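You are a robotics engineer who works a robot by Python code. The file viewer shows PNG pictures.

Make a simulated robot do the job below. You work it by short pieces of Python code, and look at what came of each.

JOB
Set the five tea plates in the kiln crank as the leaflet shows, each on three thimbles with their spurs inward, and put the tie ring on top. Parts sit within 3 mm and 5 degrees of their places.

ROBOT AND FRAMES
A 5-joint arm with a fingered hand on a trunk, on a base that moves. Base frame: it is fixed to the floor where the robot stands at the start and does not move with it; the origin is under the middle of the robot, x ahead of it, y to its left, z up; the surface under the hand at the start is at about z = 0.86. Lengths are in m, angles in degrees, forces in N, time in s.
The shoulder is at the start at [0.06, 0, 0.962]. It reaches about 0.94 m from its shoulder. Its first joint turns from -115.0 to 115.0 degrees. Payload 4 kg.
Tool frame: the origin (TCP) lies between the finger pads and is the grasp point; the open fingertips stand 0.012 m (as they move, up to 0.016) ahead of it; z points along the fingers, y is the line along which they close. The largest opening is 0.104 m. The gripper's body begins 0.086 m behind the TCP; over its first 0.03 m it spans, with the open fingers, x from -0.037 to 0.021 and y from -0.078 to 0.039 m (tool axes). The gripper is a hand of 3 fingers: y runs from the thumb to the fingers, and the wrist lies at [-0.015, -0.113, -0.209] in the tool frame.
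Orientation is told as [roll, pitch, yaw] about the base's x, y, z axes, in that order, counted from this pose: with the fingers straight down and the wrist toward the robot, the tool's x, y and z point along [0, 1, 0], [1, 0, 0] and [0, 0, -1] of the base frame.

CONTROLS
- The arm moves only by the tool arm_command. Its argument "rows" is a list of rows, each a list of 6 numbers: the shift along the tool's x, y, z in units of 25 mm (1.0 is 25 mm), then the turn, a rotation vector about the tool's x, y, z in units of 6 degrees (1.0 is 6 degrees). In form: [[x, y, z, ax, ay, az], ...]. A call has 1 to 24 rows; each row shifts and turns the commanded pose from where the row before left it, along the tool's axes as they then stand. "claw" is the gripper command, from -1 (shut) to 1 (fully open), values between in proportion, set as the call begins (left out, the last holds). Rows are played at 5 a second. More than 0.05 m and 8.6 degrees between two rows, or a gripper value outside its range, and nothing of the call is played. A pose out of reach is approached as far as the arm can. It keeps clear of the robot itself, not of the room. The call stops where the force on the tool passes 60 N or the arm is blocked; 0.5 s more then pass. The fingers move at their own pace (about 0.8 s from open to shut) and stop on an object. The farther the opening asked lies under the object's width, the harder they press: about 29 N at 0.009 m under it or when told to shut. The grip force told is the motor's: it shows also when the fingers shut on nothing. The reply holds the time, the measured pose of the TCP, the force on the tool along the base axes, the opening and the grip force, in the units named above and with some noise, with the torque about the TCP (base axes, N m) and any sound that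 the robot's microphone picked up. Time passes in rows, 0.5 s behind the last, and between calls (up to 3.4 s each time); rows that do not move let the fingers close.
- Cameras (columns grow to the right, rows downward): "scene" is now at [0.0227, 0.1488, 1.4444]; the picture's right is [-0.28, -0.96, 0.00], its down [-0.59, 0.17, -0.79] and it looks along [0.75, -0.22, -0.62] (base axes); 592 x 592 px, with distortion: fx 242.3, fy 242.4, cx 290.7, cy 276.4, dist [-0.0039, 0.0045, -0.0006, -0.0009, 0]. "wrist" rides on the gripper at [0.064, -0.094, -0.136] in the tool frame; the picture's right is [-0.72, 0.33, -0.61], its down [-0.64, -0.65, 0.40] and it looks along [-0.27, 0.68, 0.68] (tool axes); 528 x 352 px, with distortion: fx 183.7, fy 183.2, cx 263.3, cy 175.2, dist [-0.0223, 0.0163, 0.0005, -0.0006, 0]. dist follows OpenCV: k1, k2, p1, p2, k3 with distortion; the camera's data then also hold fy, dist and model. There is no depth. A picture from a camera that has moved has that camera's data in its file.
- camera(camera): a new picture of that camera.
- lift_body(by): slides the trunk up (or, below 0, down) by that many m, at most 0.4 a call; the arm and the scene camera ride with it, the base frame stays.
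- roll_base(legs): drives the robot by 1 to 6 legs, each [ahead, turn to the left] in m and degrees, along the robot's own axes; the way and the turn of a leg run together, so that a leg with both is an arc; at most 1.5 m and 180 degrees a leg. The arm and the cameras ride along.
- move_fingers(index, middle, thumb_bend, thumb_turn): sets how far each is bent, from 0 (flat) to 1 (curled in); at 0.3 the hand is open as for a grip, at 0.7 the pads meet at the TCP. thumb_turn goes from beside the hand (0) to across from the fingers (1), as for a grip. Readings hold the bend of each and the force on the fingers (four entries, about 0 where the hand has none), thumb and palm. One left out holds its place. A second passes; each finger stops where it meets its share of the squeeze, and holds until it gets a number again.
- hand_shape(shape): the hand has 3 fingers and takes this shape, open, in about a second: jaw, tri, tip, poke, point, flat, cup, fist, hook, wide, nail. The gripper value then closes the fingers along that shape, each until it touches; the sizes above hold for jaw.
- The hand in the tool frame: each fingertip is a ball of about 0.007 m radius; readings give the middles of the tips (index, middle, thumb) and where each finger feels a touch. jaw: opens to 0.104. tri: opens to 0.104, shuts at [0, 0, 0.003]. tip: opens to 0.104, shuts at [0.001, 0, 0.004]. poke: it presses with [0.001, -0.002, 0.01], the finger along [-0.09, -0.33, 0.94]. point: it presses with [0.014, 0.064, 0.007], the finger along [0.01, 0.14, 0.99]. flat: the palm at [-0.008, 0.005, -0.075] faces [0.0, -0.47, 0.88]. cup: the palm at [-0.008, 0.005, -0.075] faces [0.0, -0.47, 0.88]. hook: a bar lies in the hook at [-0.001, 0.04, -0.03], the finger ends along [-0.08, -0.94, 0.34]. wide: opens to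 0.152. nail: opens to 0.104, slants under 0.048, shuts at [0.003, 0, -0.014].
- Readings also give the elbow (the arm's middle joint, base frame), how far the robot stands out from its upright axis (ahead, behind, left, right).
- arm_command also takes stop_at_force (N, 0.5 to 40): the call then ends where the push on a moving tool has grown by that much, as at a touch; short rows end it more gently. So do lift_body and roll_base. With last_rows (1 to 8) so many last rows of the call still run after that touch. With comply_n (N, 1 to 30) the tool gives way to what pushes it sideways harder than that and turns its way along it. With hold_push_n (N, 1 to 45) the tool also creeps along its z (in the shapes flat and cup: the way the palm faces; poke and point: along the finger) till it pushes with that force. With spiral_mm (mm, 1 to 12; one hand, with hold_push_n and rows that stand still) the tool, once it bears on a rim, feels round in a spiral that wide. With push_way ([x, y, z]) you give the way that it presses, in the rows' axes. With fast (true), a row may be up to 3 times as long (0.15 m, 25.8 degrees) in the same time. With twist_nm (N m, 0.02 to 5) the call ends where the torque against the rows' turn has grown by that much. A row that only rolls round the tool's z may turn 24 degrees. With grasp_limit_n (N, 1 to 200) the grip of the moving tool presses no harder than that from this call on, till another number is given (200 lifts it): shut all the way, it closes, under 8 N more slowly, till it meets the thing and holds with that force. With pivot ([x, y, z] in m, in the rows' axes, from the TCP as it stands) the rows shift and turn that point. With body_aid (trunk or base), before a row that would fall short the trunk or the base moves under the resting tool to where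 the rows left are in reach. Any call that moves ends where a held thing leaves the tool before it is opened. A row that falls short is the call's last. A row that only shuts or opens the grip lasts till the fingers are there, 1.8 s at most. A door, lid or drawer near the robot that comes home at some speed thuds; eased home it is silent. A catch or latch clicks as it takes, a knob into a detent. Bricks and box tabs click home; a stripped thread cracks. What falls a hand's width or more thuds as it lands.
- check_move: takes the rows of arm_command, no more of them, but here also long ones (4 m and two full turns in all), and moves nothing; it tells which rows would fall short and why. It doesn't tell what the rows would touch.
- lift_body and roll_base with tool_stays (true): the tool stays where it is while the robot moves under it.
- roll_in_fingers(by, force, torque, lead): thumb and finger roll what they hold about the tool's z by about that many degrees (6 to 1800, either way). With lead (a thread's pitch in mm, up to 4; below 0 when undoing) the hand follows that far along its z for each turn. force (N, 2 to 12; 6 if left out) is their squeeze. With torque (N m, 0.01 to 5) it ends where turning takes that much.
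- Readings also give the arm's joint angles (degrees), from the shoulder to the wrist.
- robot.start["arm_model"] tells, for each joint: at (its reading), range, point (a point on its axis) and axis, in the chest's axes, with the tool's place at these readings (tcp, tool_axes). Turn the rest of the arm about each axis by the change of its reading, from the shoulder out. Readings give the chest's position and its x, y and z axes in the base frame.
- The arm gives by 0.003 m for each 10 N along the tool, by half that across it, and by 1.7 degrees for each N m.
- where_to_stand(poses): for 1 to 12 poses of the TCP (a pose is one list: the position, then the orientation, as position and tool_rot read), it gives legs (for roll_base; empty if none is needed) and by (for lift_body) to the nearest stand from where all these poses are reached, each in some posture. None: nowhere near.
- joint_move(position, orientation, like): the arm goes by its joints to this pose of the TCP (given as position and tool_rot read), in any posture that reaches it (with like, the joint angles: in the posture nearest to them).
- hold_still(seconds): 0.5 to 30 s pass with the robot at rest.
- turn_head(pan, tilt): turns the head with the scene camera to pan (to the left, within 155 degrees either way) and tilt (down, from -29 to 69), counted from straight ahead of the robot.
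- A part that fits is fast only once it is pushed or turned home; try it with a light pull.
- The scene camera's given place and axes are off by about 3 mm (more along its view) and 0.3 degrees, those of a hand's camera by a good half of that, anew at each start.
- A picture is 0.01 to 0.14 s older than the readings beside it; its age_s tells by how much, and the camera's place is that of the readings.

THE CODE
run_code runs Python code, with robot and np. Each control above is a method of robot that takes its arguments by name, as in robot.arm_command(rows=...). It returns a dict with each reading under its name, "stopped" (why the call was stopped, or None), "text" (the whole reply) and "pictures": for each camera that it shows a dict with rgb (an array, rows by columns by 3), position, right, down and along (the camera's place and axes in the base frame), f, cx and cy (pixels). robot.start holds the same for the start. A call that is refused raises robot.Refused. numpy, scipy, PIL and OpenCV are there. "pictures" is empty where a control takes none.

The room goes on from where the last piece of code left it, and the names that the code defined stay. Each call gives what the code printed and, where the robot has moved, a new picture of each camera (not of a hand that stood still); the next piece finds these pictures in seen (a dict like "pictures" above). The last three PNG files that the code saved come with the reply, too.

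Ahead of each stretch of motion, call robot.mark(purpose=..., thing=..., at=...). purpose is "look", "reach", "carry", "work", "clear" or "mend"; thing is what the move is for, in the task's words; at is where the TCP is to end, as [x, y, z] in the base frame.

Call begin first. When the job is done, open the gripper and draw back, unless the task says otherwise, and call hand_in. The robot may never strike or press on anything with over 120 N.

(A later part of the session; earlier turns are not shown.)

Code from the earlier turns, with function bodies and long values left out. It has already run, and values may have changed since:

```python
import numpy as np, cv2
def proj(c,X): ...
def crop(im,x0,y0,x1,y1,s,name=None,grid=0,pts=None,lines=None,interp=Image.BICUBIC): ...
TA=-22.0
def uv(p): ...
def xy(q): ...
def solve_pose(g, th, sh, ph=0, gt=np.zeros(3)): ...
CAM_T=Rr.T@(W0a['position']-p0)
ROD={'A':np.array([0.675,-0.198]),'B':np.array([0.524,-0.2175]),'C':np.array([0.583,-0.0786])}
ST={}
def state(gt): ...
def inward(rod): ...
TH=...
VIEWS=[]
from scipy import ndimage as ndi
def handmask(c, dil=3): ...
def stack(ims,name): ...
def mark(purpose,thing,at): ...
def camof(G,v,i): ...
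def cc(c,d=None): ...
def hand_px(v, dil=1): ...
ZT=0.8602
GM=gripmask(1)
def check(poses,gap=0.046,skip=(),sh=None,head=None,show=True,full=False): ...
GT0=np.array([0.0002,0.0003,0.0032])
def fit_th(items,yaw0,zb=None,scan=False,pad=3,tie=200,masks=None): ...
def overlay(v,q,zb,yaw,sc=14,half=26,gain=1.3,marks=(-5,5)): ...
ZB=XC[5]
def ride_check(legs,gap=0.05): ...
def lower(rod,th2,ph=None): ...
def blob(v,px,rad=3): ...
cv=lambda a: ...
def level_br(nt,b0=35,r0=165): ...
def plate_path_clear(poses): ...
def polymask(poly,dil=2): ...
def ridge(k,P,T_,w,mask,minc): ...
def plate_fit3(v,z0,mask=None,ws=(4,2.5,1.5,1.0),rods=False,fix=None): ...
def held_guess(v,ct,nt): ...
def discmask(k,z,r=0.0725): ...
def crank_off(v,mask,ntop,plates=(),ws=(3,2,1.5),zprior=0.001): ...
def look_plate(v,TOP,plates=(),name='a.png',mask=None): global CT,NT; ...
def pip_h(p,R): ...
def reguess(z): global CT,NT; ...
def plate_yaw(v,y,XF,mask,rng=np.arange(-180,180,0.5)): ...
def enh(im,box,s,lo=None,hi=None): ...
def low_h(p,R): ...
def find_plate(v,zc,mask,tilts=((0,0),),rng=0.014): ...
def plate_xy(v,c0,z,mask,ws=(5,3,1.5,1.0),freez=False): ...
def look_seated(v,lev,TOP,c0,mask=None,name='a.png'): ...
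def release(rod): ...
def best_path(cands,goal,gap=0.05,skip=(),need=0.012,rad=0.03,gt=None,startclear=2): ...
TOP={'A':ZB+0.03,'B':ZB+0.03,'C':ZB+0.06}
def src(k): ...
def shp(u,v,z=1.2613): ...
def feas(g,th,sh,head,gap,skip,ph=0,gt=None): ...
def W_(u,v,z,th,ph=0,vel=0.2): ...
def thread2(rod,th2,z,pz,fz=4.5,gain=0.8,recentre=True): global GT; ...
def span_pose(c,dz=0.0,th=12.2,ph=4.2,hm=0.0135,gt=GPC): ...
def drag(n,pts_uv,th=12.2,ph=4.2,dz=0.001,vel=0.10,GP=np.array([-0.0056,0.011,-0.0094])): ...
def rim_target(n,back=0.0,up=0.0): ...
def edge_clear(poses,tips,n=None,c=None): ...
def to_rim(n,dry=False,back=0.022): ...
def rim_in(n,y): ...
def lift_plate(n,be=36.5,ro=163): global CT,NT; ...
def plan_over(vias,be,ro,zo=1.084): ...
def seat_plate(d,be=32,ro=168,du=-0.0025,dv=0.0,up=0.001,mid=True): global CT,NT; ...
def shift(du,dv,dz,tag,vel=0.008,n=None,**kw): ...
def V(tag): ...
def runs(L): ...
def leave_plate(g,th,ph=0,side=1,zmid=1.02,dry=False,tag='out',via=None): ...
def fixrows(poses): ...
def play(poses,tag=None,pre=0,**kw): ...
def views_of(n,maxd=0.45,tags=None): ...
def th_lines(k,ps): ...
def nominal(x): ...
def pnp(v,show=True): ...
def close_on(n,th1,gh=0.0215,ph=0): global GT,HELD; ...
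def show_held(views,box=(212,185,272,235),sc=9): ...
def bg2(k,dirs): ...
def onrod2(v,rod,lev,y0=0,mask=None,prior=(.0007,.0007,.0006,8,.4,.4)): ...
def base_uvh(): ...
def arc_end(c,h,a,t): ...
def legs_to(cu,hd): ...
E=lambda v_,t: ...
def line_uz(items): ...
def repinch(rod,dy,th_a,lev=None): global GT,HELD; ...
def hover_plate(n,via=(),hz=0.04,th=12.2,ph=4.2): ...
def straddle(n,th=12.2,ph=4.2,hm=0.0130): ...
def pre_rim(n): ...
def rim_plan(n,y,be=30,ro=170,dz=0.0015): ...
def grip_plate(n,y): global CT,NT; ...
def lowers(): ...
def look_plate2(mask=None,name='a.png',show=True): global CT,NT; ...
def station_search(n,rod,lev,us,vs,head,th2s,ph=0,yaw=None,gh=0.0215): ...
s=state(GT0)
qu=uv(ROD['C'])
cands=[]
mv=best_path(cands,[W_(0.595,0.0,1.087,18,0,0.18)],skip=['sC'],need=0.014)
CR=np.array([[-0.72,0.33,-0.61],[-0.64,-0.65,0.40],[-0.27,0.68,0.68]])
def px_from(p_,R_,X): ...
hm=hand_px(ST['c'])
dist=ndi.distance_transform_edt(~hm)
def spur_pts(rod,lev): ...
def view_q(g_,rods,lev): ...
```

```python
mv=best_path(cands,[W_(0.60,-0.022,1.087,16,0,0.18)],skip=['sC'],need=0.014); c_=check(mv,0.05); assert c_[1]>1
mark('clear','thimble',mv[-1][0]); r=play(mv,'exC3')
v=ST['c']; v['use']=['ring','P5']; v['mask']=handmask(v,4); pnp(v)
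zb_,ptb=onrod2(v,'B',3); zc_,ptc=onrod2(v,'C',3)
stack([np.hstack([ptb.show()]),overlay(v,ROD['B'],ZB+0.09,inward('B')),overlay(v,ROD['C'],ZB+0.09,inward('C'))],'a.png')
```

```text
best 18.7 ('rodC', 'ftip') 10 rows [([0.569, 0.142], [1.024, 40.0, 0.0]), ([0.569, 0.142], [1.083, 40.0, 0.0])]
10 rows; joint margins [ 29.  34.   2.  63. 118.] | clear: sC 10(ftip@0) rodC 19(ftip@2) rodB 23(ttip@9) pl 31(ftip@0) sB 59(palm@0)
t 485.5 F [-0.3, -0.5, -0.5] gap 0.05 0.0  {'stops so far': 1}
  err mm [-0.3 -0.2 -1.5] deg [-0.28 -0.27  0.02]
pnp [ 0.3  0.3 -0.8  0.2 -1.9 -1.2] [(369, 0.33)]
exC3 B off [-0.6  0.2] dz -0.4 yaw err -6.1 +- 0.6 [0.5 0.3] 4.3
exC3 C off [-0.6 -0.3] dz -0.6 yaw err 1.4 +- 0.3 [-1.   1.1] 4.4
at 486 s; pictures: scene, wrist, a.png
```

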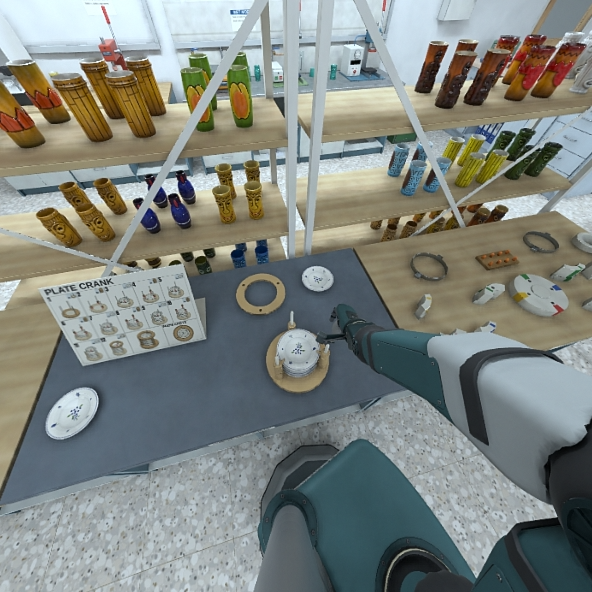

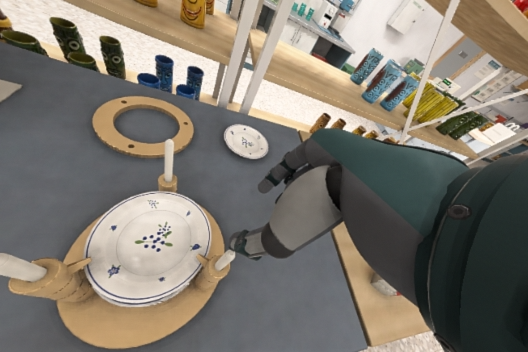

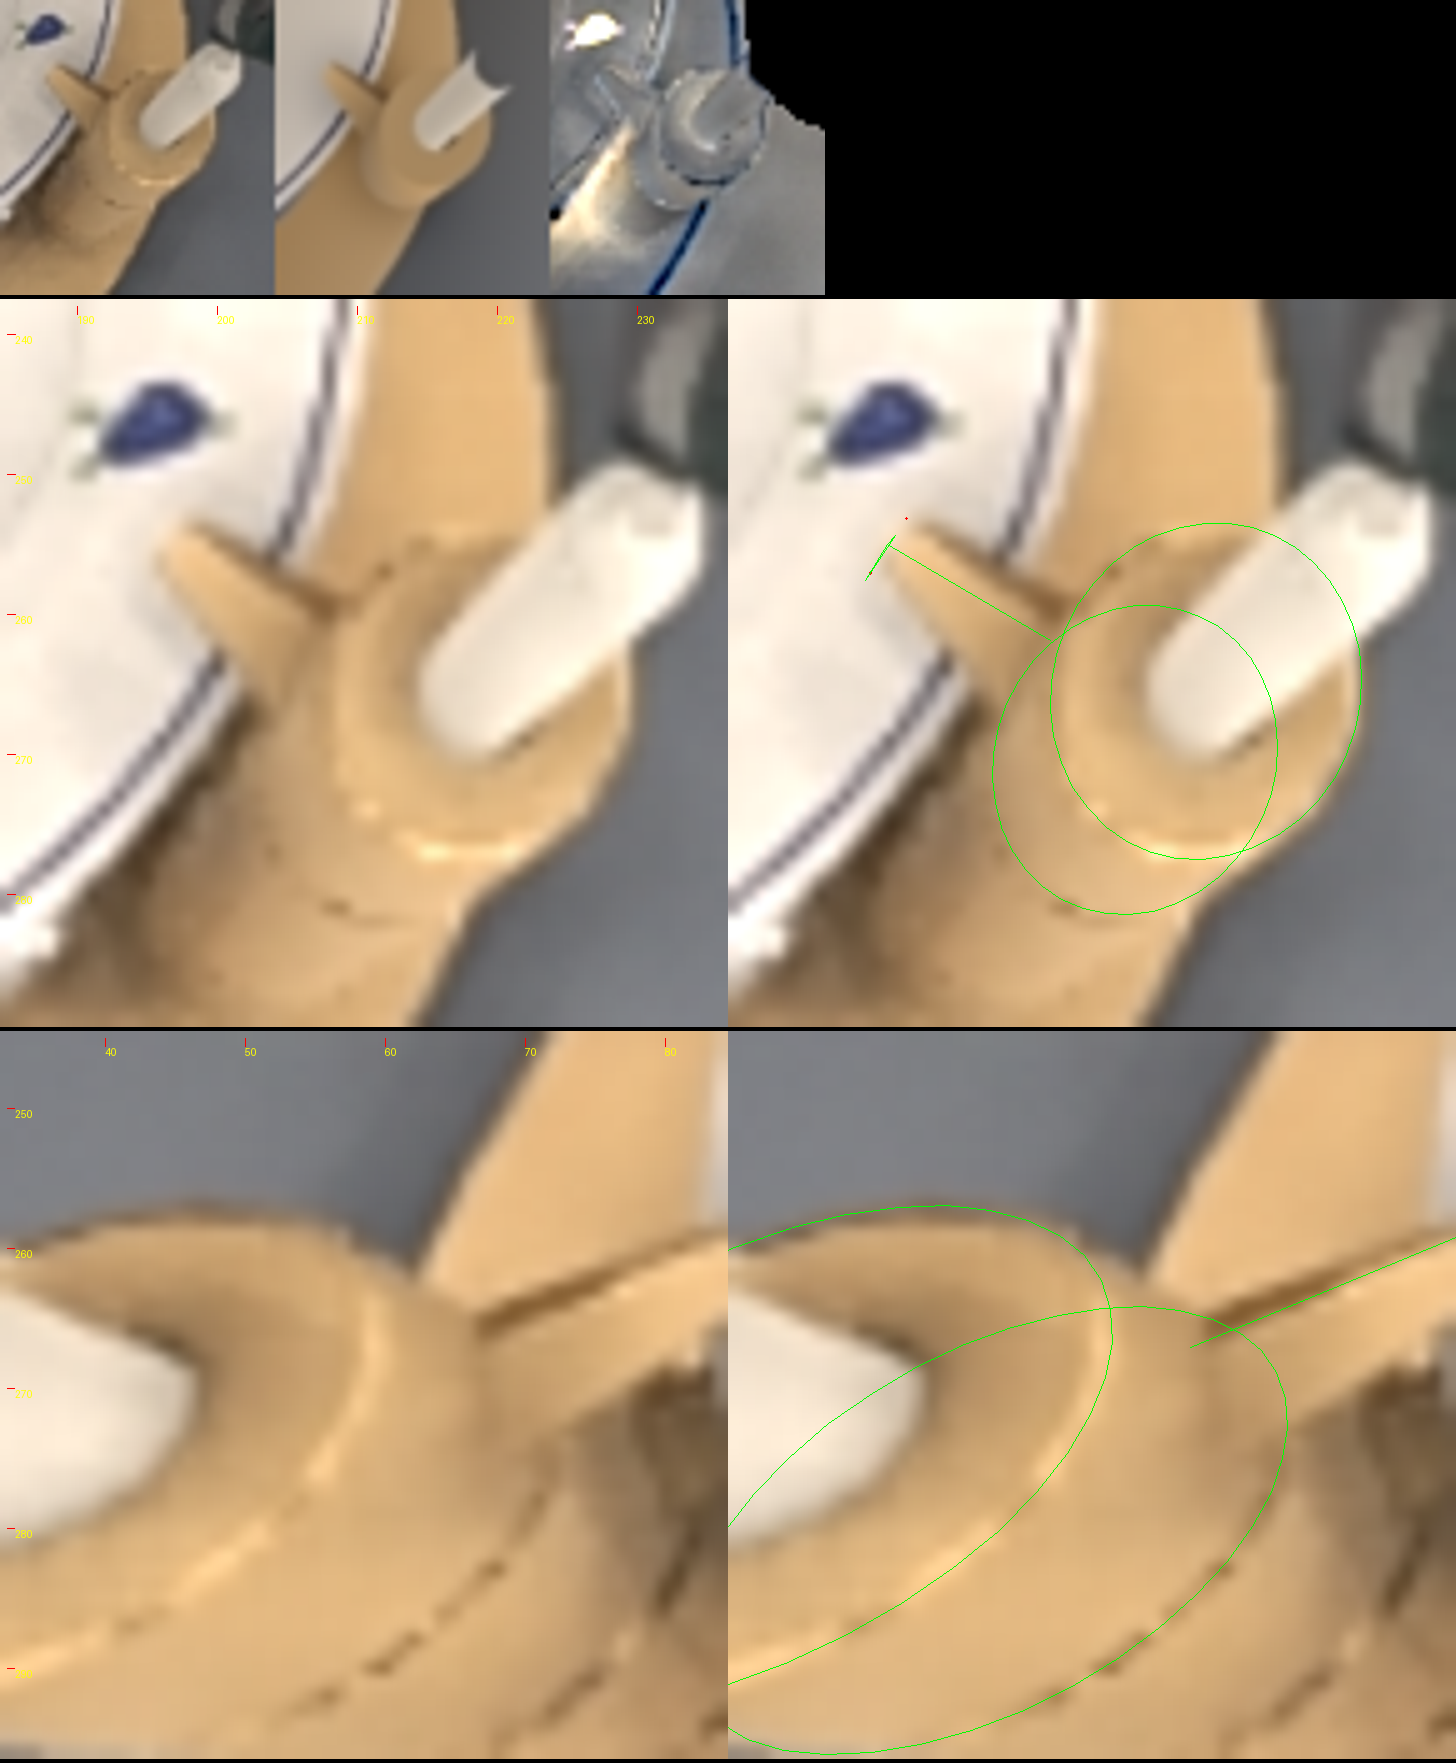

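```python
for t in (22,26,30,34,38,42):
    p_,R_,yw,al=solve_pose(np.r_[ROD['B'],ZB+0.09+0.022],t,ST['sh'],0,GT0); rs,m=check([(p_,R_)],0.05,skip=['sB'],show=False,full=True)
    p2,R2,yw,al=solve_pose(np.r_[ROD['B'],1.072],t,ST['sh'],0,GT0); rs2,m2=check([(p2,R2)],0.05,skip=['sB'],show=False,full=True)
    print(t,feas([*ROD['B'],ZB+0.09+0.022],t,ST['sh'],ST['head'],0.05,['sB']),np.round(m),np.round(m2))
```

```text
22 (np.float64(0.010024106512952552), 'rodB:mid', np.float64(-33.39580504505393)) [ 47.  49.   7.  81. 138.] [ 47.  34.   5.  95. 138.]
26 (np.float64(0.012384620185715777), 'rodB:mid', np.float64(-37.39292346685336)) [ 48.  50.   5.  77. 133.] [ 48.  34.   3.  91. 133.]
30 (np.float64(0.014617971085498943), 'rodB:mid', np.float64(-40.96174470035784)) [ 48.  52.   4.  72. 128.] [ 48.  35.   2.  87. 128.]
34 (np.float64(0.016712977897045497), 'rodB:mid', np.float64(-44.12312174784543)) [ 48.  53.   3.  67. 124.] [ 48.  36.   0.  82. 124.]
38 (np.float64(0.018659226498435058), 'rodB:mid', np.float64(-46.905473500996536)) [ 48.  55.   2.  62. 120.] [ 48.  37.  -1.  76. 120.]
42 (np.float64(0.01870125834846016), 'rodB:ftip', np.float64(-49.340396217915256)) [ 48.  58.   2.  56. 116.] [ 48.  39.  -2.  71. 116.]
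at 486 s; pictures: none, as the robot has not moved
```

```python
ok=repinch('B',5.5,30); print(ok)
v=ST['c']; v['use']=['ring','P5']; v['mask']=handmask(v,4); pnp(v)
zb_,ptb=onrod2(v,'B',3,mask=GM); stack([ptb.show(),overlay(v,ROD['B'],ZB+0.09,inward('B'))],'a.png')
```

```text
best 14.6 ('rodB', 'mid') 9 rows [([0.562, -0.017], [1.072, 30.0, 0.0]), ([0.565, -0.013], [1.024, 30.0, 0.0])]
9 rows; joint margins [ 48.  34.   1.  72. 128.] | clear: sB 10(ftip@8) rodB 15(mid@8) pl 28(ttip@8) crank 104(ttip@8) sC 110(ttip@8)
t 488.4 F [-0.4, 0.0, 0.3] gap 0.05 0.1  {'stops so far': 1}
  err mm [-1.   0.9  1.7] deg [ 0.12  0.12 -0.16]
pnp [-0.5  0.3 -0.1 -0.5 -0.9  0.9] [(280, 0.25)]
pinch-rod along/across mm [-1.8 -0.8]
t 490.1 stop None p [0.5207, -0.2206, 0.9992] [29.9, 0.1, -63.2] F [0.1, -1.4, -0.1] [0.02, 0.0, -0.01] gap 0.0195 4.0
  tips [[-0.0002, 0.018, 0.0037], [-0.008, -0.0032, -0.0504], [0.0006, -0.0188, 0.0028]] ff [5.4, 0.1, 0.0, 0.1, 3.7, 0.1]
theta 29.91169167300818 -> 24.14735559022665
6 rows; joint margins [ 47.  49.   4.  74. 129.] | clear: rodB 6(ftip@5) pl 29(ttip@0) crank 106(ftip@0) sC 116(ttip@0) sA 124(ftip@5)
t 491.8 F [0.5, -0.1, 0.2] gap 0.0186 4.1  {'stops so far': 1}
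  err mm [-0.2 -0.6  0.3] deg [-0.08  0.09 -0.02]
turned 5.5
True
pnp [-0.2  0.3 -0.8 -0.4 -1.  -0.7] [(274, 0.27)]
turnB B off [0.2 0.1] dz -0.7 yaw err -0.9 +- 0.5 [0.7 0.1] 4.0
at 492 s; pictures: scene, wrist, a.png
```

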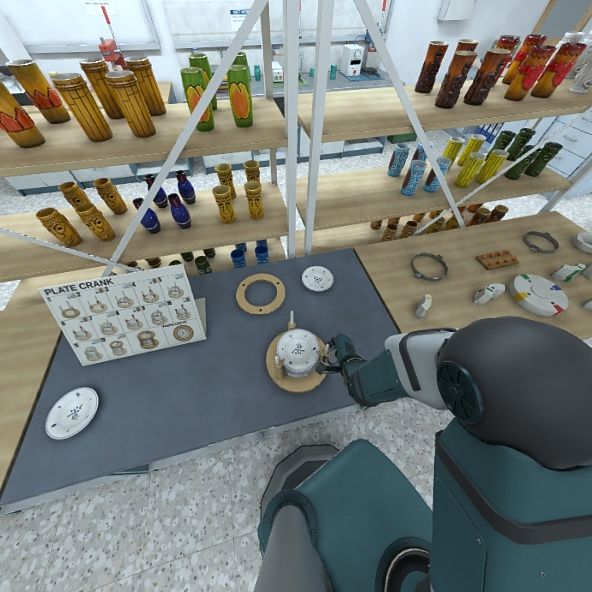

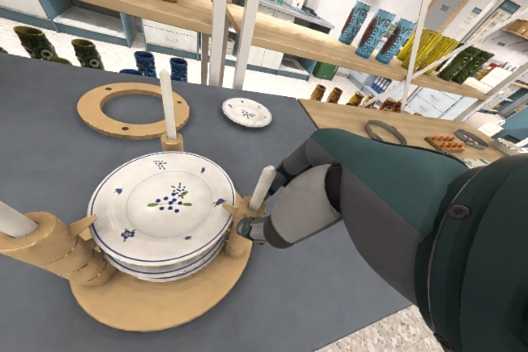

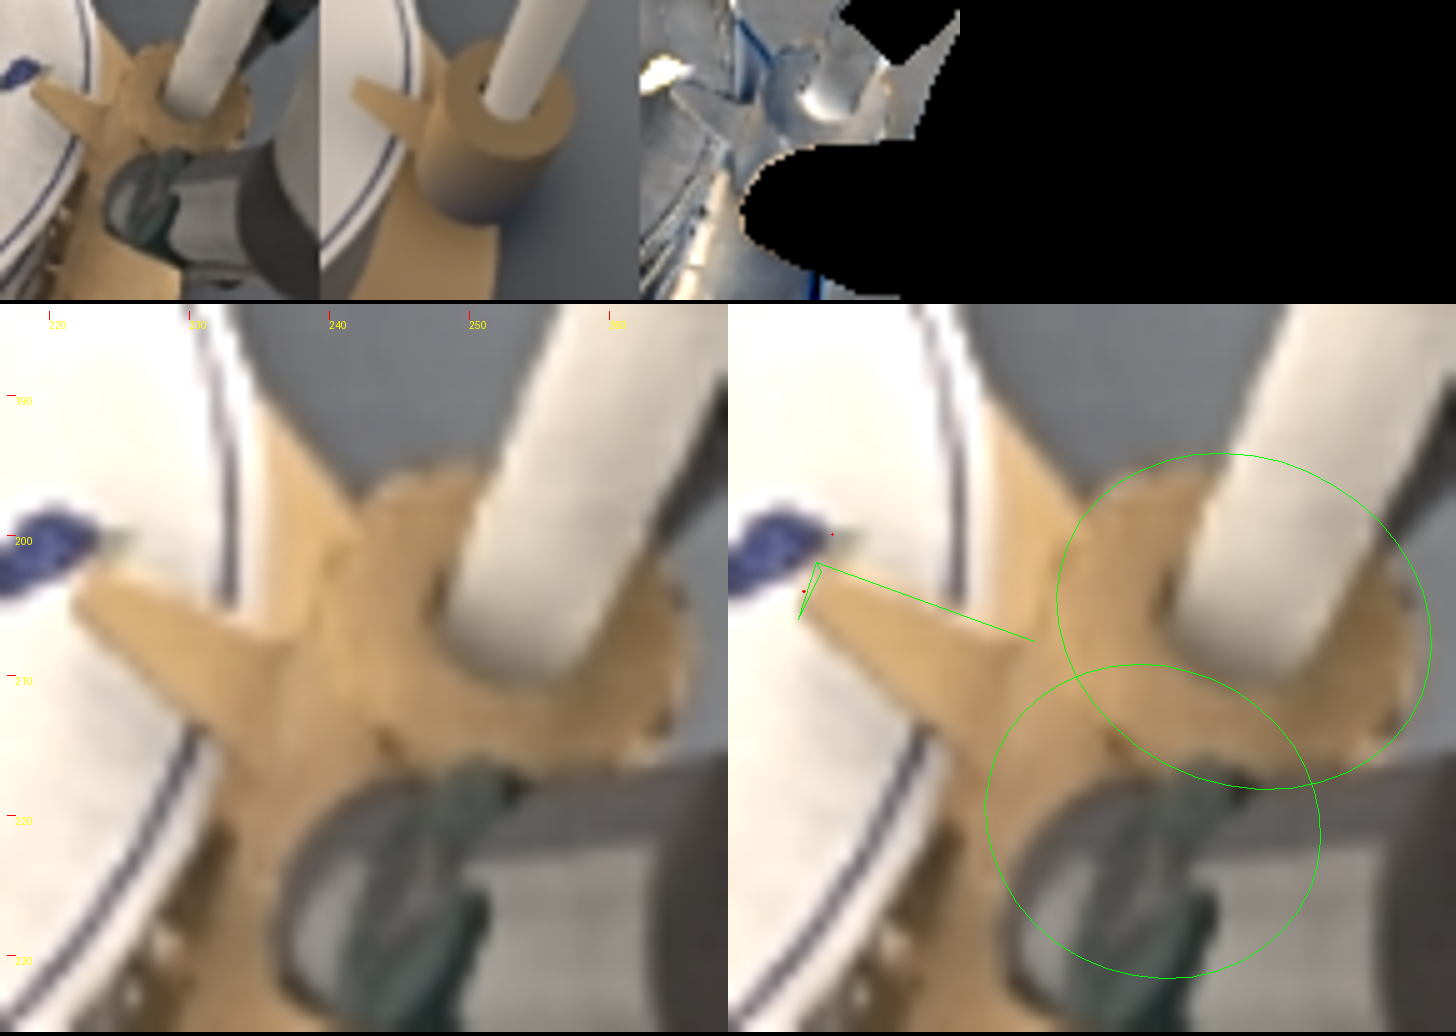

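```python
release('B')
for yw_ in (-45,-30,-20,-10,0):
    o=station_search('L5','A',3,[0.20,0.243],[0.26,0.30,0.34,0.38,0.42,0.46],0,[20,28,36,44,52,60],yaw=yw_+TA)
    print('yaw',yw_)
    for x in o[:4]: print('  ',[float(a) if not isinstance(a,str) else a for a in x])
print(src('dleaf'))
```

```text
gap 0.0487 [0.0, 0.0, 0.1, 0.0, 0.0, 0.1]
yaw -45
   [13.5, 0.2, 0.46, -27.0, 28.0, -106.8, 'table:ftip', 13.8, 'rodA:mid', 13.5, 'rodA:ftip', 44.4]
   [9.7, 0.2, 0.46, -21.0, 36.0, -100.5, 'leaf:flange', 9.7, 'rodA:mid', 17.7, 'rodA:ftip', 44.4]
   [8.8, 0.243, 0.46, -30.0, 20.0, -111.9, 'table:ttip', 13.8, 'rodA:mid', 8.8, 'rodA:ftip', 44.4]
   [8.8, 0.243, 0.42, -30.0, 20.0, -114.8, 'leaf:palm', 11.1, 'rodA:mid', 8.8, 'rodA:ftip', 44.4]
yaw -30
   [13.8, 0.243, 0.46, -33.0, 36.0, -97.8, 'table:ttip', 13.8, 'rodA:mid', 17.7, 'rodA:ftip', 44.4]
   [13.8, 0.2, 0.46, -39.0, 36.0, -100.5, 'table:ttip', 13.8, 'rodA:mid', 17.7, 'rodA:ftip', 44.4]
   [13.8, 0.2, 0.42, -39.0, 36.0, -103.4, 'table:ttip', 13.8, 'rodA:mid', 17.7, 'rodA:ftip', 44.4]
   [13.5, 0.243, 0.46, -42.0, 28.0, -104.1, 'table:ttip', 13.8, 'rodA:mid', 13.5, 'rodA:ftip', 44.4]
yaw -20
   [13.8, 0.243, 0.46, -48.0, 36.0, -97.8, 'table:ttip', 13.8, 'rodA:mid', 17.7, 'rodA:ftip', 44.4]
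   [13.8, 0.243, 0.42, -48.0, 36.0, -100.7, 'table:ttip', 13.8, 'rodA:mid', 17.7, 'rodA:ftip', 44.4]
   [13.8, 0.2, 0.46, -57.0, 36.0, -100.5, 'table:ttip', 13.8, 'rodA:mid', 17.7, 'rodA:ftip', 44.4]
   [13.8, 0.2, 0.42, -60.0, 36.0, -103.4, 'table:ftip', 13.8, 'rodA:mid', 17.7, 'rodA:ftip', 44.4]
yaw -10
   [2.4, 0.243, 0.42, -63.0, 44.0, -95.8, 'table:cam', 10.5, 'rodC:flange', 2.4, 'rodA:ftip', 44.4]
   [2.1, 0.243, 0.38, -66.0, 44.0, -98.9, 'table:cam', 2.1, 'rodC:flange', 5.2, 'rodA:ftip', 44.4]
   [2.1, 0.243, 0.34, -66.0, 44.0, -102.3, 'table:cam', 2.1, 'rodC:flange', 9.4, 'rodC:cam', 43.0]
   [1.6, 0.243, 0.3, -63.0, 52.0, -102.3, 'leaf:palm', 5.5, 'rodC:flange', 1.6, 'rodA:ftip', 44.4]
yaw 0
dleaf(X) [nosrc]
at 493 s; pictures: scene, wrist
```

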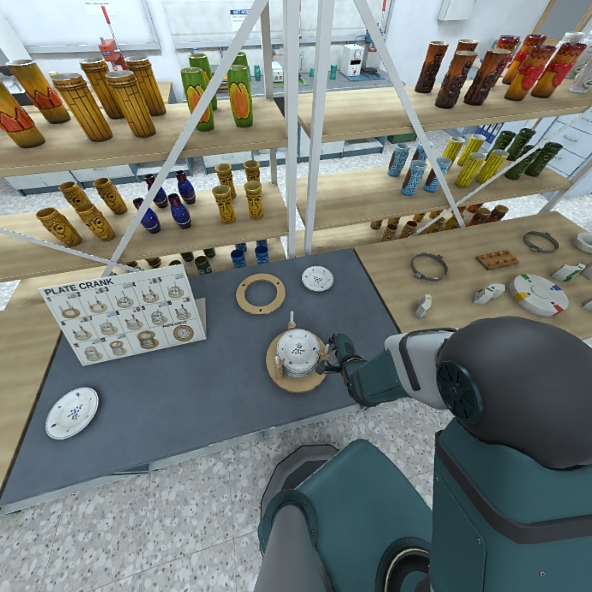

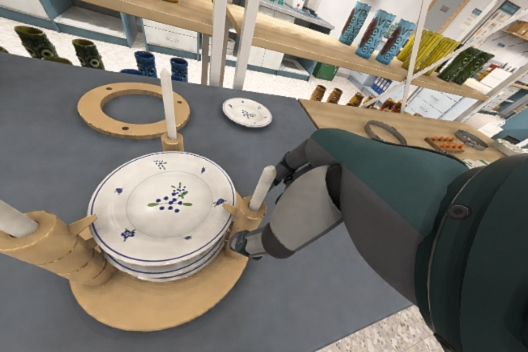

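```python
X5=np.r_[TH['L5'][:2],ZT+0.015]; cand=[]
for v in VIEWS:
    if v['rgb'].shape[1]!=528: continue
    k=cc(v); 
    try: px=proj(k,X5[None])[0]
    except Exception as e: print(e); break
    pos=k['position'] if isinstance(k,dict) else None
    dd=X5-pos
    if dd@k['along']>0 and 8<px[0]<520 and 8<px[1]<344 and not hand_px(v)[int(px[1]),int(px[0])]:
        cand.append((np.linalg.norm(dd),v,px,np.degrees(np.arctan2(*uv(dd[:2])[::-1])),np.degrees(np.arcsin(-dd[2]/np.linalg.norm(dd)))))
cand.sort(key=lambda c:c[0])
ims=[]
for d_,v,px,az,de in cand[:12]:
    print(v['tag'],round(d_,3),px.round(0),round(az),round(de)); x0,y0=int(px[0])-16,int(px[1])-16
    ims.append(np.array(crop(np.clip(v['rgb']*1.3,0,255),max(x0,0),max(y0,0),max(x0,0)+32,max(y0,0)+32,9)))
rows=[np.hstack([i for i in ims[j:j+4] if i.shape==ims[0].shape]) for j in range(0,len(ims),4)]
stack(rows,'a.png')
```

```text
hovL4 0.295 [265. 176.] -3 40
spanP2 0.436 [214.  13.] 32 19
atP2 0.437 [214.  13.] 32 19
upL4 0.479 [173. 129.] 24 52
wideP2 0.48 [203.  74.] 32 33
hovP2 0.48 [203.  74.] 32 33
atL1 0.531 [312.  84.] 10 17
gripL1 0.531 [312.  84.] 10 17
hovL1 0.549 [303. 103.] 10 23
hovL1b 0.55 [303. 103.] 10 23
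left1 0.56 [252. 170.] 6 41
atL3 0.621 [312.  69.] 32 14
at 493 s; pictures: a.png
```

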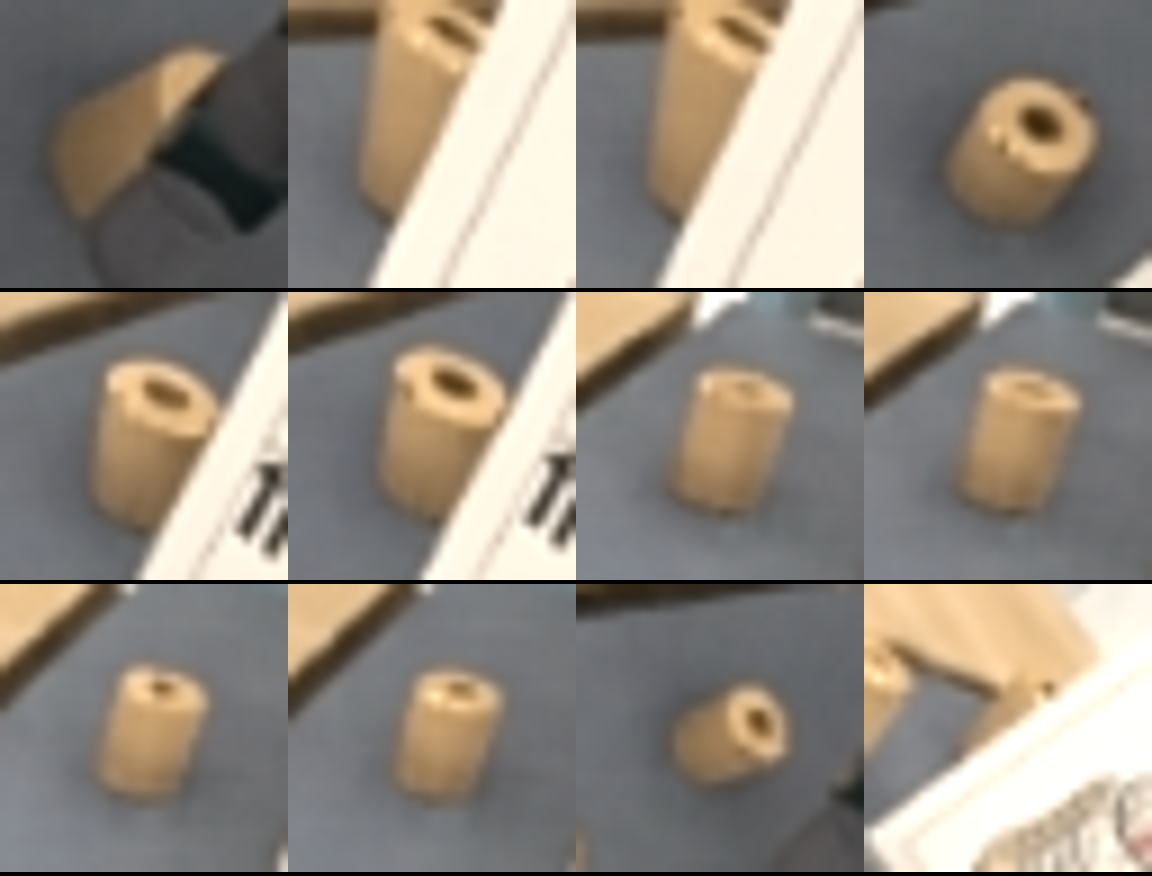

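```python
tags=['upL4','atL1','gripL1','hovL1','hovL1b','left1']
items=[(V(t),TH['L5'][:2]) for t in tags]
z,sd,rms,pats=fit_th(items,10+TA); print(z[0]-TA,sd[0],rms,[uv(z[1+2*i:3+2*i]).round(4) for i in range(len(tags))])
for p in pats: p.wt=p.ok.astype(float)
for yw_ in range(-40,61,5):
    print(yw_,[round(float((p.res([z[1+2*i],z[2+2*i],ZT,yw_+TA])**2).sum()/100)) for i,p in enumerate(pats)])
for i,p in enumerate(pats): p.res([z[1+2*i],z[2+2*i],ZT,z[0]])
stack([p.show() for p in pats[:1]]+[pats[-1].show()],'a.png')
```

```text
19.187392839754775 1.8697940160448858 2.087555928888302 [array([0.8891, 0.8568]), array([0.8923, 0.8576]), array([0.8896, 0.8574]), array([0.8874, 0.8564]), array([0.887 , 0.8561]), array([0.8886, 0.8567])]
-40 [848, 198, 180, 139, 146, 84]
-35 [849, 186, 174, 127, 137, 79]
-30 [853, 171, 160, 116, 128, 73]
-25 [858, 152, 147, 98, 117, 67]
-20 [862, 134, 130, 83, 106, 65]
-15 [865, 126, 121, 79, 99, 66]
-10 [863, 126, 121, 80, 99, 66]
-5 [858, 126, 121, 80, 99, 66]
0 [851, 126, 121, 80, 99, 66]
5 [847, 126, 121, 80, 99, 66]
10 [848, 126, 121, 80, 99, 66]
15 [844, 126, 121, 80, 99, 66]
20 [839, 126, 121, 80, 99, 66]
25 [843, 126, 121, 80, 99, 66]
30 [848, 126, 121, 80, 99, 68]
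35 [852, 126, 121, 80, 99, 72]
40 [861, 134, 128, 88, 103, 79]
45 [873, 151, 145, 100, 112, 86]
50 [890, 167, 160, 111, 121, 91]
55 [909, 181, 171, 121, 130, 99]
60 [931, 191, 181, 128, 136, 103]
at 493 s; pictures: a.png
```

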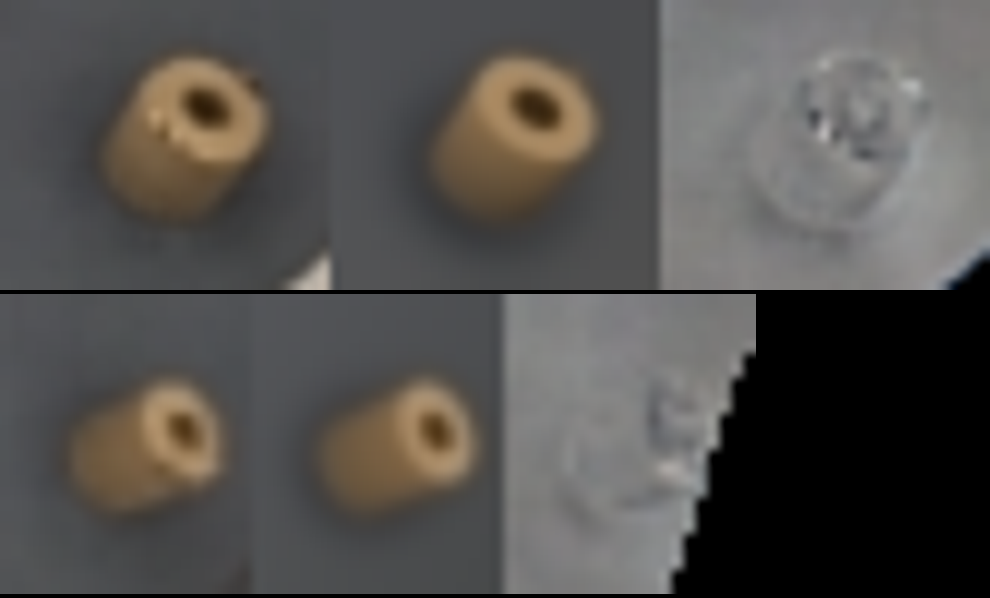

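```python
TH['L5']=[*xy([0.8888,0.8568]),19+TA]
for ph_ in (6,10,14):
  for yw_ in (10,19,27):
    o=station_search('L5','A',3,[0.243],[0.34,0.38,0.42,0.46,0.5],0,[28,34,40,46,52],yaw=yw_+TA,ph=ph_,gh=0.0205)
    print('ph',ph_,'yaw',yw_)
    for x in o[:3]: print('  ',[float(a) if not isinstance(a,str) else a for a in x])
```

```text
ph 6 yaw 10
ph 6 yaw 19
ph 6 yaw 27
ph 10 yaw 10
ph 10 yaw 19
ph 10 yaw 27
ph 14 yaw 10
ph 14 yaw 19
ph 14 yaw 27
at 493 s; pictures: none, as the robot has not moved
```

```python
sh=shp(0.243,0.42)
for ph_ in (-10,-5,0,5,10,15):
    print('ph',ph_)
    for t in (-66,-58,-50,-42): 
        f_=feas([*TH['L5'][:2],ZT+0.0205],t,sh,TA,0.05,['L5'],ph=ph_); print('   pick',t,round(f_[0]*1000,1),f_[1],round(f_[2],1))
    for t in (28,36,44,52): 
        f_=feas([*ROD['A'],ZB+0.09+0.0205],t,sh,TA,0.05,['sA'],ph=ph_); print('   place',t,round(f_[0]*1000,1),f_[1],round(f_[2],1))
```

```text
ph -10
   pick -66 -16.4 table:cam 84.5
   pick -58 5.6 table:cam 81.4
   pick -50 7.2 table:ttip 77.6
   pick -42 7.2 table:ttip 72.9
   place 28 13.7 rodA:mid -68.9
   place 36 3.0 rodC:flange -75.2
   place 44 -13.8 rodC:flange -80.4
   place 52 -30.0 rodC:flange -84.7
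ph -5
   pick -66 -7.7 table:cam 85.6
   pick -58 10.0 table:ttip 82.9
   pick -50 10.0 table:ttip 79.4
   pick -42 10.0 table:ttip 74.9
   place 28 13.5 rodA:mid -70.9
   place 36 12.0 rodC:flange -77.2
   place 44 -5.9 rodC:flange -82.3
   place 52 -24.0 rodC:flange -86.2
ph 0
   pick -66 1.1 table:cam 86.9
   pick -58 12.8 table:ttip 84.6
   pick -50 12.8 table:ttip 81.5
   pick -42 12.8 table:ttip 77.3
   place 28 13.5 rodA:mid -73.4
   place 36 17.7 rodA:mid -79.6
   place 44 1.5 rodC:flange -84.5
   place 52 -17.7 rodC:flange -88.1
ph 5
   pick -66 9.9 table:cam 88.5
   pick -58 10.0 table:ftip 86.6
   pick -50 10.0 table:ftip 84.0
   pick -42 10.0 table:ftip 80.2
   place 28 13.8 rodA:mid -76.4
   place 36 17.9 rodA:mid -82.6
   place 44 8.2 rodC:flange -87.1
   place 52 -11.7 rodC:flange -90.4
ph 10
   pick -66 7.3 table:ftip 90.3
   pick -58 7.3 table:ftip 89.0
   pick -50 7.3 table:ftip 86.9
   pick -42 7.3 table:ftip 83.6
   place 28 14.4 rodA:mid -80.3
   place 36 18.2 rodA:ftip -86.2
   place 44 14.1 rodC:flange -90.2
   place 52 -6.3 rodC:flange -93.0
ph 15
   pick -66 3.7 table:finger 92.5
   pick -58 4.6 table:ftip 91.8
   pick -50 4.6 table:ftip 90.2
   pick -42 4.6 table:ftip 87.6
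   place 28 15.2 rodA:mid -85.0
   place 36 17.6 rodA:ftip -90.4
   place 44 17.6 rodA:ftip -93.9
   place 52 -1.6 rodC:flange -96.0
at 493 s; pictures: none, as the robot has not moved
```

```python
for v_ in (0.42,0.5,0.56,0.62,0.68,0.74):
  sh=shp(0.243,v_)
  for ph_ in (0,6,12):
    pk=[(t,)+feas([*TH['L5'][:2],ZT+0.0215],t,sh,TA,0.05,['L5'],ph=ph_) for t in range(-70,-40,2)]; pk=[p for p in pk if p[1]>0.0055 and (p[2][:7]=='table:f' or p[2][:7]=='table:t' or p[1]>0.012)]
    pl=[(t,)+feas([*ROD['A'],ZB+0.09+0.0215],t,sh,TA,0.05,['sA'],ph=ph_) for t in range(24,82,2)]
    s_=' '.join('%d:%d'%(p[0],p[1]*1000) for p in pl[::3]); pl=[p for p in pl if p[1]>0.009]
    if pk and pl: print(v_,ph_,'pick',pk[0][0],round(pk[0][3],1),'place',pl[-1][0],round(pl[-1][3],1),pl[-1][2],'delta',round(pl[-1][3]-pk[0][3],1),'|',s_)
```

```text
0.42 0 pick -62 85.8 place 40 -82.2 rodC:flange delta -168.1 | 24:11 30:14 36:17 42:7 48:-7 54:-21 60:-31 66:-30 72:-28 78:-28
0.42 6 pick -66 88.8 place 44 -87.7 rodC:flange delta -176.5 | 24:11 30:14 36:17 42:15 48:0 54:-14 60:-28 66:-31 72:-29 78:-28
0.42 12 pick -68 91.3 place 46 -92.4 rodC:flange delta -183.7 | 24:12 30:15 36:18 42:18 48:6 54:-8 60:-23 66:-32 72:-31 78:-29
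0.5 0 pick -60 80.2 place 40 -87.7 rodC:flange delta -167.9 | 24:11 30:14 36:17 42:5 48:-9 54:-23 60:-36 66:-32 72:-28 78:-28
0.5 6 pick -66 83.8 place 42 -92.2 rodC:flange delta -176.0 | 24:11 30:14 36:17 42:13 48:-1 54:-16 60:-31 66:-33 72:-29 78:-26
0.5 12 pick -68 86.3 place 46 -97.8 rodC:flange delta -184.1 | 24:12 30:15 36:18 42:18 48:4 54:-10 60:-25 66:-34 72:-30 78:-26
0.56 0 pick -58 75.4 place 40 -91.1 rodC:flange delta -166.6 | 24:11 30:14 36:17 42:5 48:-8 54:-21 60:-27 66:-24 72:-21 78:-25
0.56 6 pick -64 79.3 place 42 -95.6 rodC:flange delta -174.9 | 24:11 30:14 36:17 42:12 48:-1 54:-15 60:-26 66:-25 72:-21 78:-19
0.56 12 pick -68 82.2 place 46 -101.3 rodC:flange delta -183.4 | 24:12 30:15 36:18 42:18 48:4 54:-9 60:-22 66:-25 72:-22 78:-19
0.62 0 pick -58 70.9 place 40 -94.2 rodC:flange delta -165.1 | 24:11 30:14 36:17 42:6 48:-5 54:-16 60:-19 66:-16 72:-14 78:-19
0.62 6 pick -64 74.9 place 44 -99.6 rodC:flange delta -174.5 | 24:11 30:14 36:17 42:13 48:0 54:-11 60:-19 66:-17 72:-14 78:-15
0.62 12 pick -68 77.7 place 46 -104.3 rodC:flange delta -182.0 | 24:12 30:15 36:18 42:18 48:6 54:-6 60:-16 66:-17 72:-14 78:-11
0.68 0 pick -60 66.8 place 40 -96.8 rodC:flange delta -163.7 | 24:11 30:14 36:17 42:8 48:-2 54:-11 60:-12 66:-9 72:-7 78:-13
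0.68 6 pick -64 70.1 place 44 -102.3 rodC:flange delta -172.4 | 24:11 30:14 36:17 42:15 48:2 54:-7 60:-12 66:-10 72:-7 78:-9
0.68 12 pick -68 73.0 place 46 -107.0 rodC:flange delta -179.9 | 24:12 30:15 36:18 42:18 48:8 54:-3 60:-10 66:-10 72:-7 78:-5
0.74 0 pick -62 62.4 place 42 -100.3 rodC:flange delta -162.8 | 24:11 30:14 36:17 42:11 48:0 54:-5 60:-6 66:-3 72:-1 78:-7
0.74 6 pick -66 65.5 place 46 -105.5 rodC:flange delta -171.0 | 24:11 30:14 36:17 42:17 48:5 54:-3 60:-6 66:-4 72:-1 78:-4
0.74 12 pick -68 68.0 place 48 -110.0 rodC:flange delta -177.9 | 24:12 30:15 36:18 42:18 48:10 54:0 60:-5 66:-4 72:-1 78:0
at 493 s; pictures: none, as the robot has not moved
```

```python
s=state(GT0); qu=uv(ROD['B']); print(uv(s[:2]),s[2:])
cands=[]
for du in (-0.006,0,0.006):
  for dv in (-0.008,0,0.008):
    for tm in (30,24):
      cands.append([W_(qu[0]+du*0.5,qu[1]+dv*0.5,s[2]+0.03,0.5*(24+tm),0,0.1),W_(qu[0]+du,qu[1]+dv,1.083,tm,0,0.15)])
mv=best_path(cands,[W_(0.60,-0.015,1.11,10,0,0.18)],skip=['sB'],need=0.014); c_=check(mv,0.05)
c0,h0=base_uvh(); print(c0,h0)
def legs3(cu,hd,back):
    c,h=base_uvh(); c1=c-back*np.array([np.cos(np.radians(h)),np.sin(np.radians(h))]); t=hd-h
    A=np.c_[arc_end(np.zeros(2),h,1,t)[0],[np.cos(np.radians(hd)),np.sin(np.radians(hd))]]; a,s_=np.linalg.solve(A,np.array(cu)-c1); return [[-back,0],[round(a,4),round(t,2)],[round(s_,4),0]]
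for back in (0.3,0.37,0.42,0.46): print(legs3([0.180,0.43],0,back))
print(legs_to([0.18,0.43],0))
```

```text
[ 0.5674 -0.009 ] [ 0.9961 23.9903 -0.0536]
best 13.4 ('rodB', 'mid') 9 rows [([0.565, -0.013], [1.026, 27.0, 0.0]), ([0.562, -0.017], [1.083, 30.0, 0.0])]
9 rows; joint margins [ 47.  31.   2.  79. 130.] | clear: sB 10(ftip@0) rodB 13(mid@0) pl 38(ttip@0) sC 113(ttip@0) crank 114(ttip@0)
[0.1101 0.0726] -71.7
[[-0.3, 0], [np.float64(-0.1323), 71.7], [np.float64(0.2645), 0]]
[[-0.37, 0], [np.float64(-0.0111), 71.7], [np.float64(0.1945), 0]]
[[-0.42, 0], [np.float64(0.0755), 71.7], [np.float64(0.1445), 0]]
[[-0.46, 0], [np.float64(0.1448), 71.7], [np.float64(0.1045), 0]]
[[np.float64(-0.6519), 71.7], [np.float64(0.5645), 0]]
at 493 s; pictures: none, as the robot has not moved
```

```python
mark('clear','thimble',mv[-1][0]); r=play(mv,'exB3b')
v=ST['c']; v['use']=['ring','P5']; v['mask']=handmask(v,4); pnp(v)
zb_,ptb=onrod2(v,'B',3); zc_,ptc=onrod2(v,'C',3)
off,d,y=look_seated(v,2,TOP,ST['plate_c'],mask=handmask(v,3),name='b.png')
stack([ptb.show(),overlay(v,ROD['B'],ZB+0.09,inward('B'))],'a.png')
legs=legs3([0.178,0.43],0,0.42); print(legs,ride_check(legs))
```

```text
t 495.0 F [0.0, 0.4, 0.6] gap 0.0493 0.2  {'stops so far': 1}
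  err mm [ 0.3 -0.5  0.1] deg [-0.16 -0.05  0.  ]
pnp [-0.4  0.5 -1.4 -0.4 -1.   0.1] [(363, 0.25)]
exB3b B off [-0.1  0.9] dz -0.2 yaw err -3.9 +- 0.6 [0.3 0.2] 4.5
exB3b C off [-0.8 -0.3] dz 0.3 yaw err 1.4 +- 0.4 [-0.6  1.2] 4.5
crank off mm [-0.01 -0.01 -0.04] {'A': 48, 'B': 48, 'C': 48, 'base': 63, 'disc': 0} med 0.09
(131, 82, np.float64(0.047)) plate - crank (uv mm) [ 1.  -1.2] z 18.1
ride: arm (np.float64(0.045), 'rodC', 'ftip') base to uprights 0.021 end uv [0.178 0.43 ] shoulder [0.2414 0.4276] head 1.4210854715202004e-14 tcp [0.4155 0.8668]
[[-0.42, 0], [np.float64(0.0755), 71.7], [np.float64(0.1425), 0]] (np.float64(0.045), np.float64(0.021))
at 495 s; pictures: scene, wrist, b.png, a.png
```

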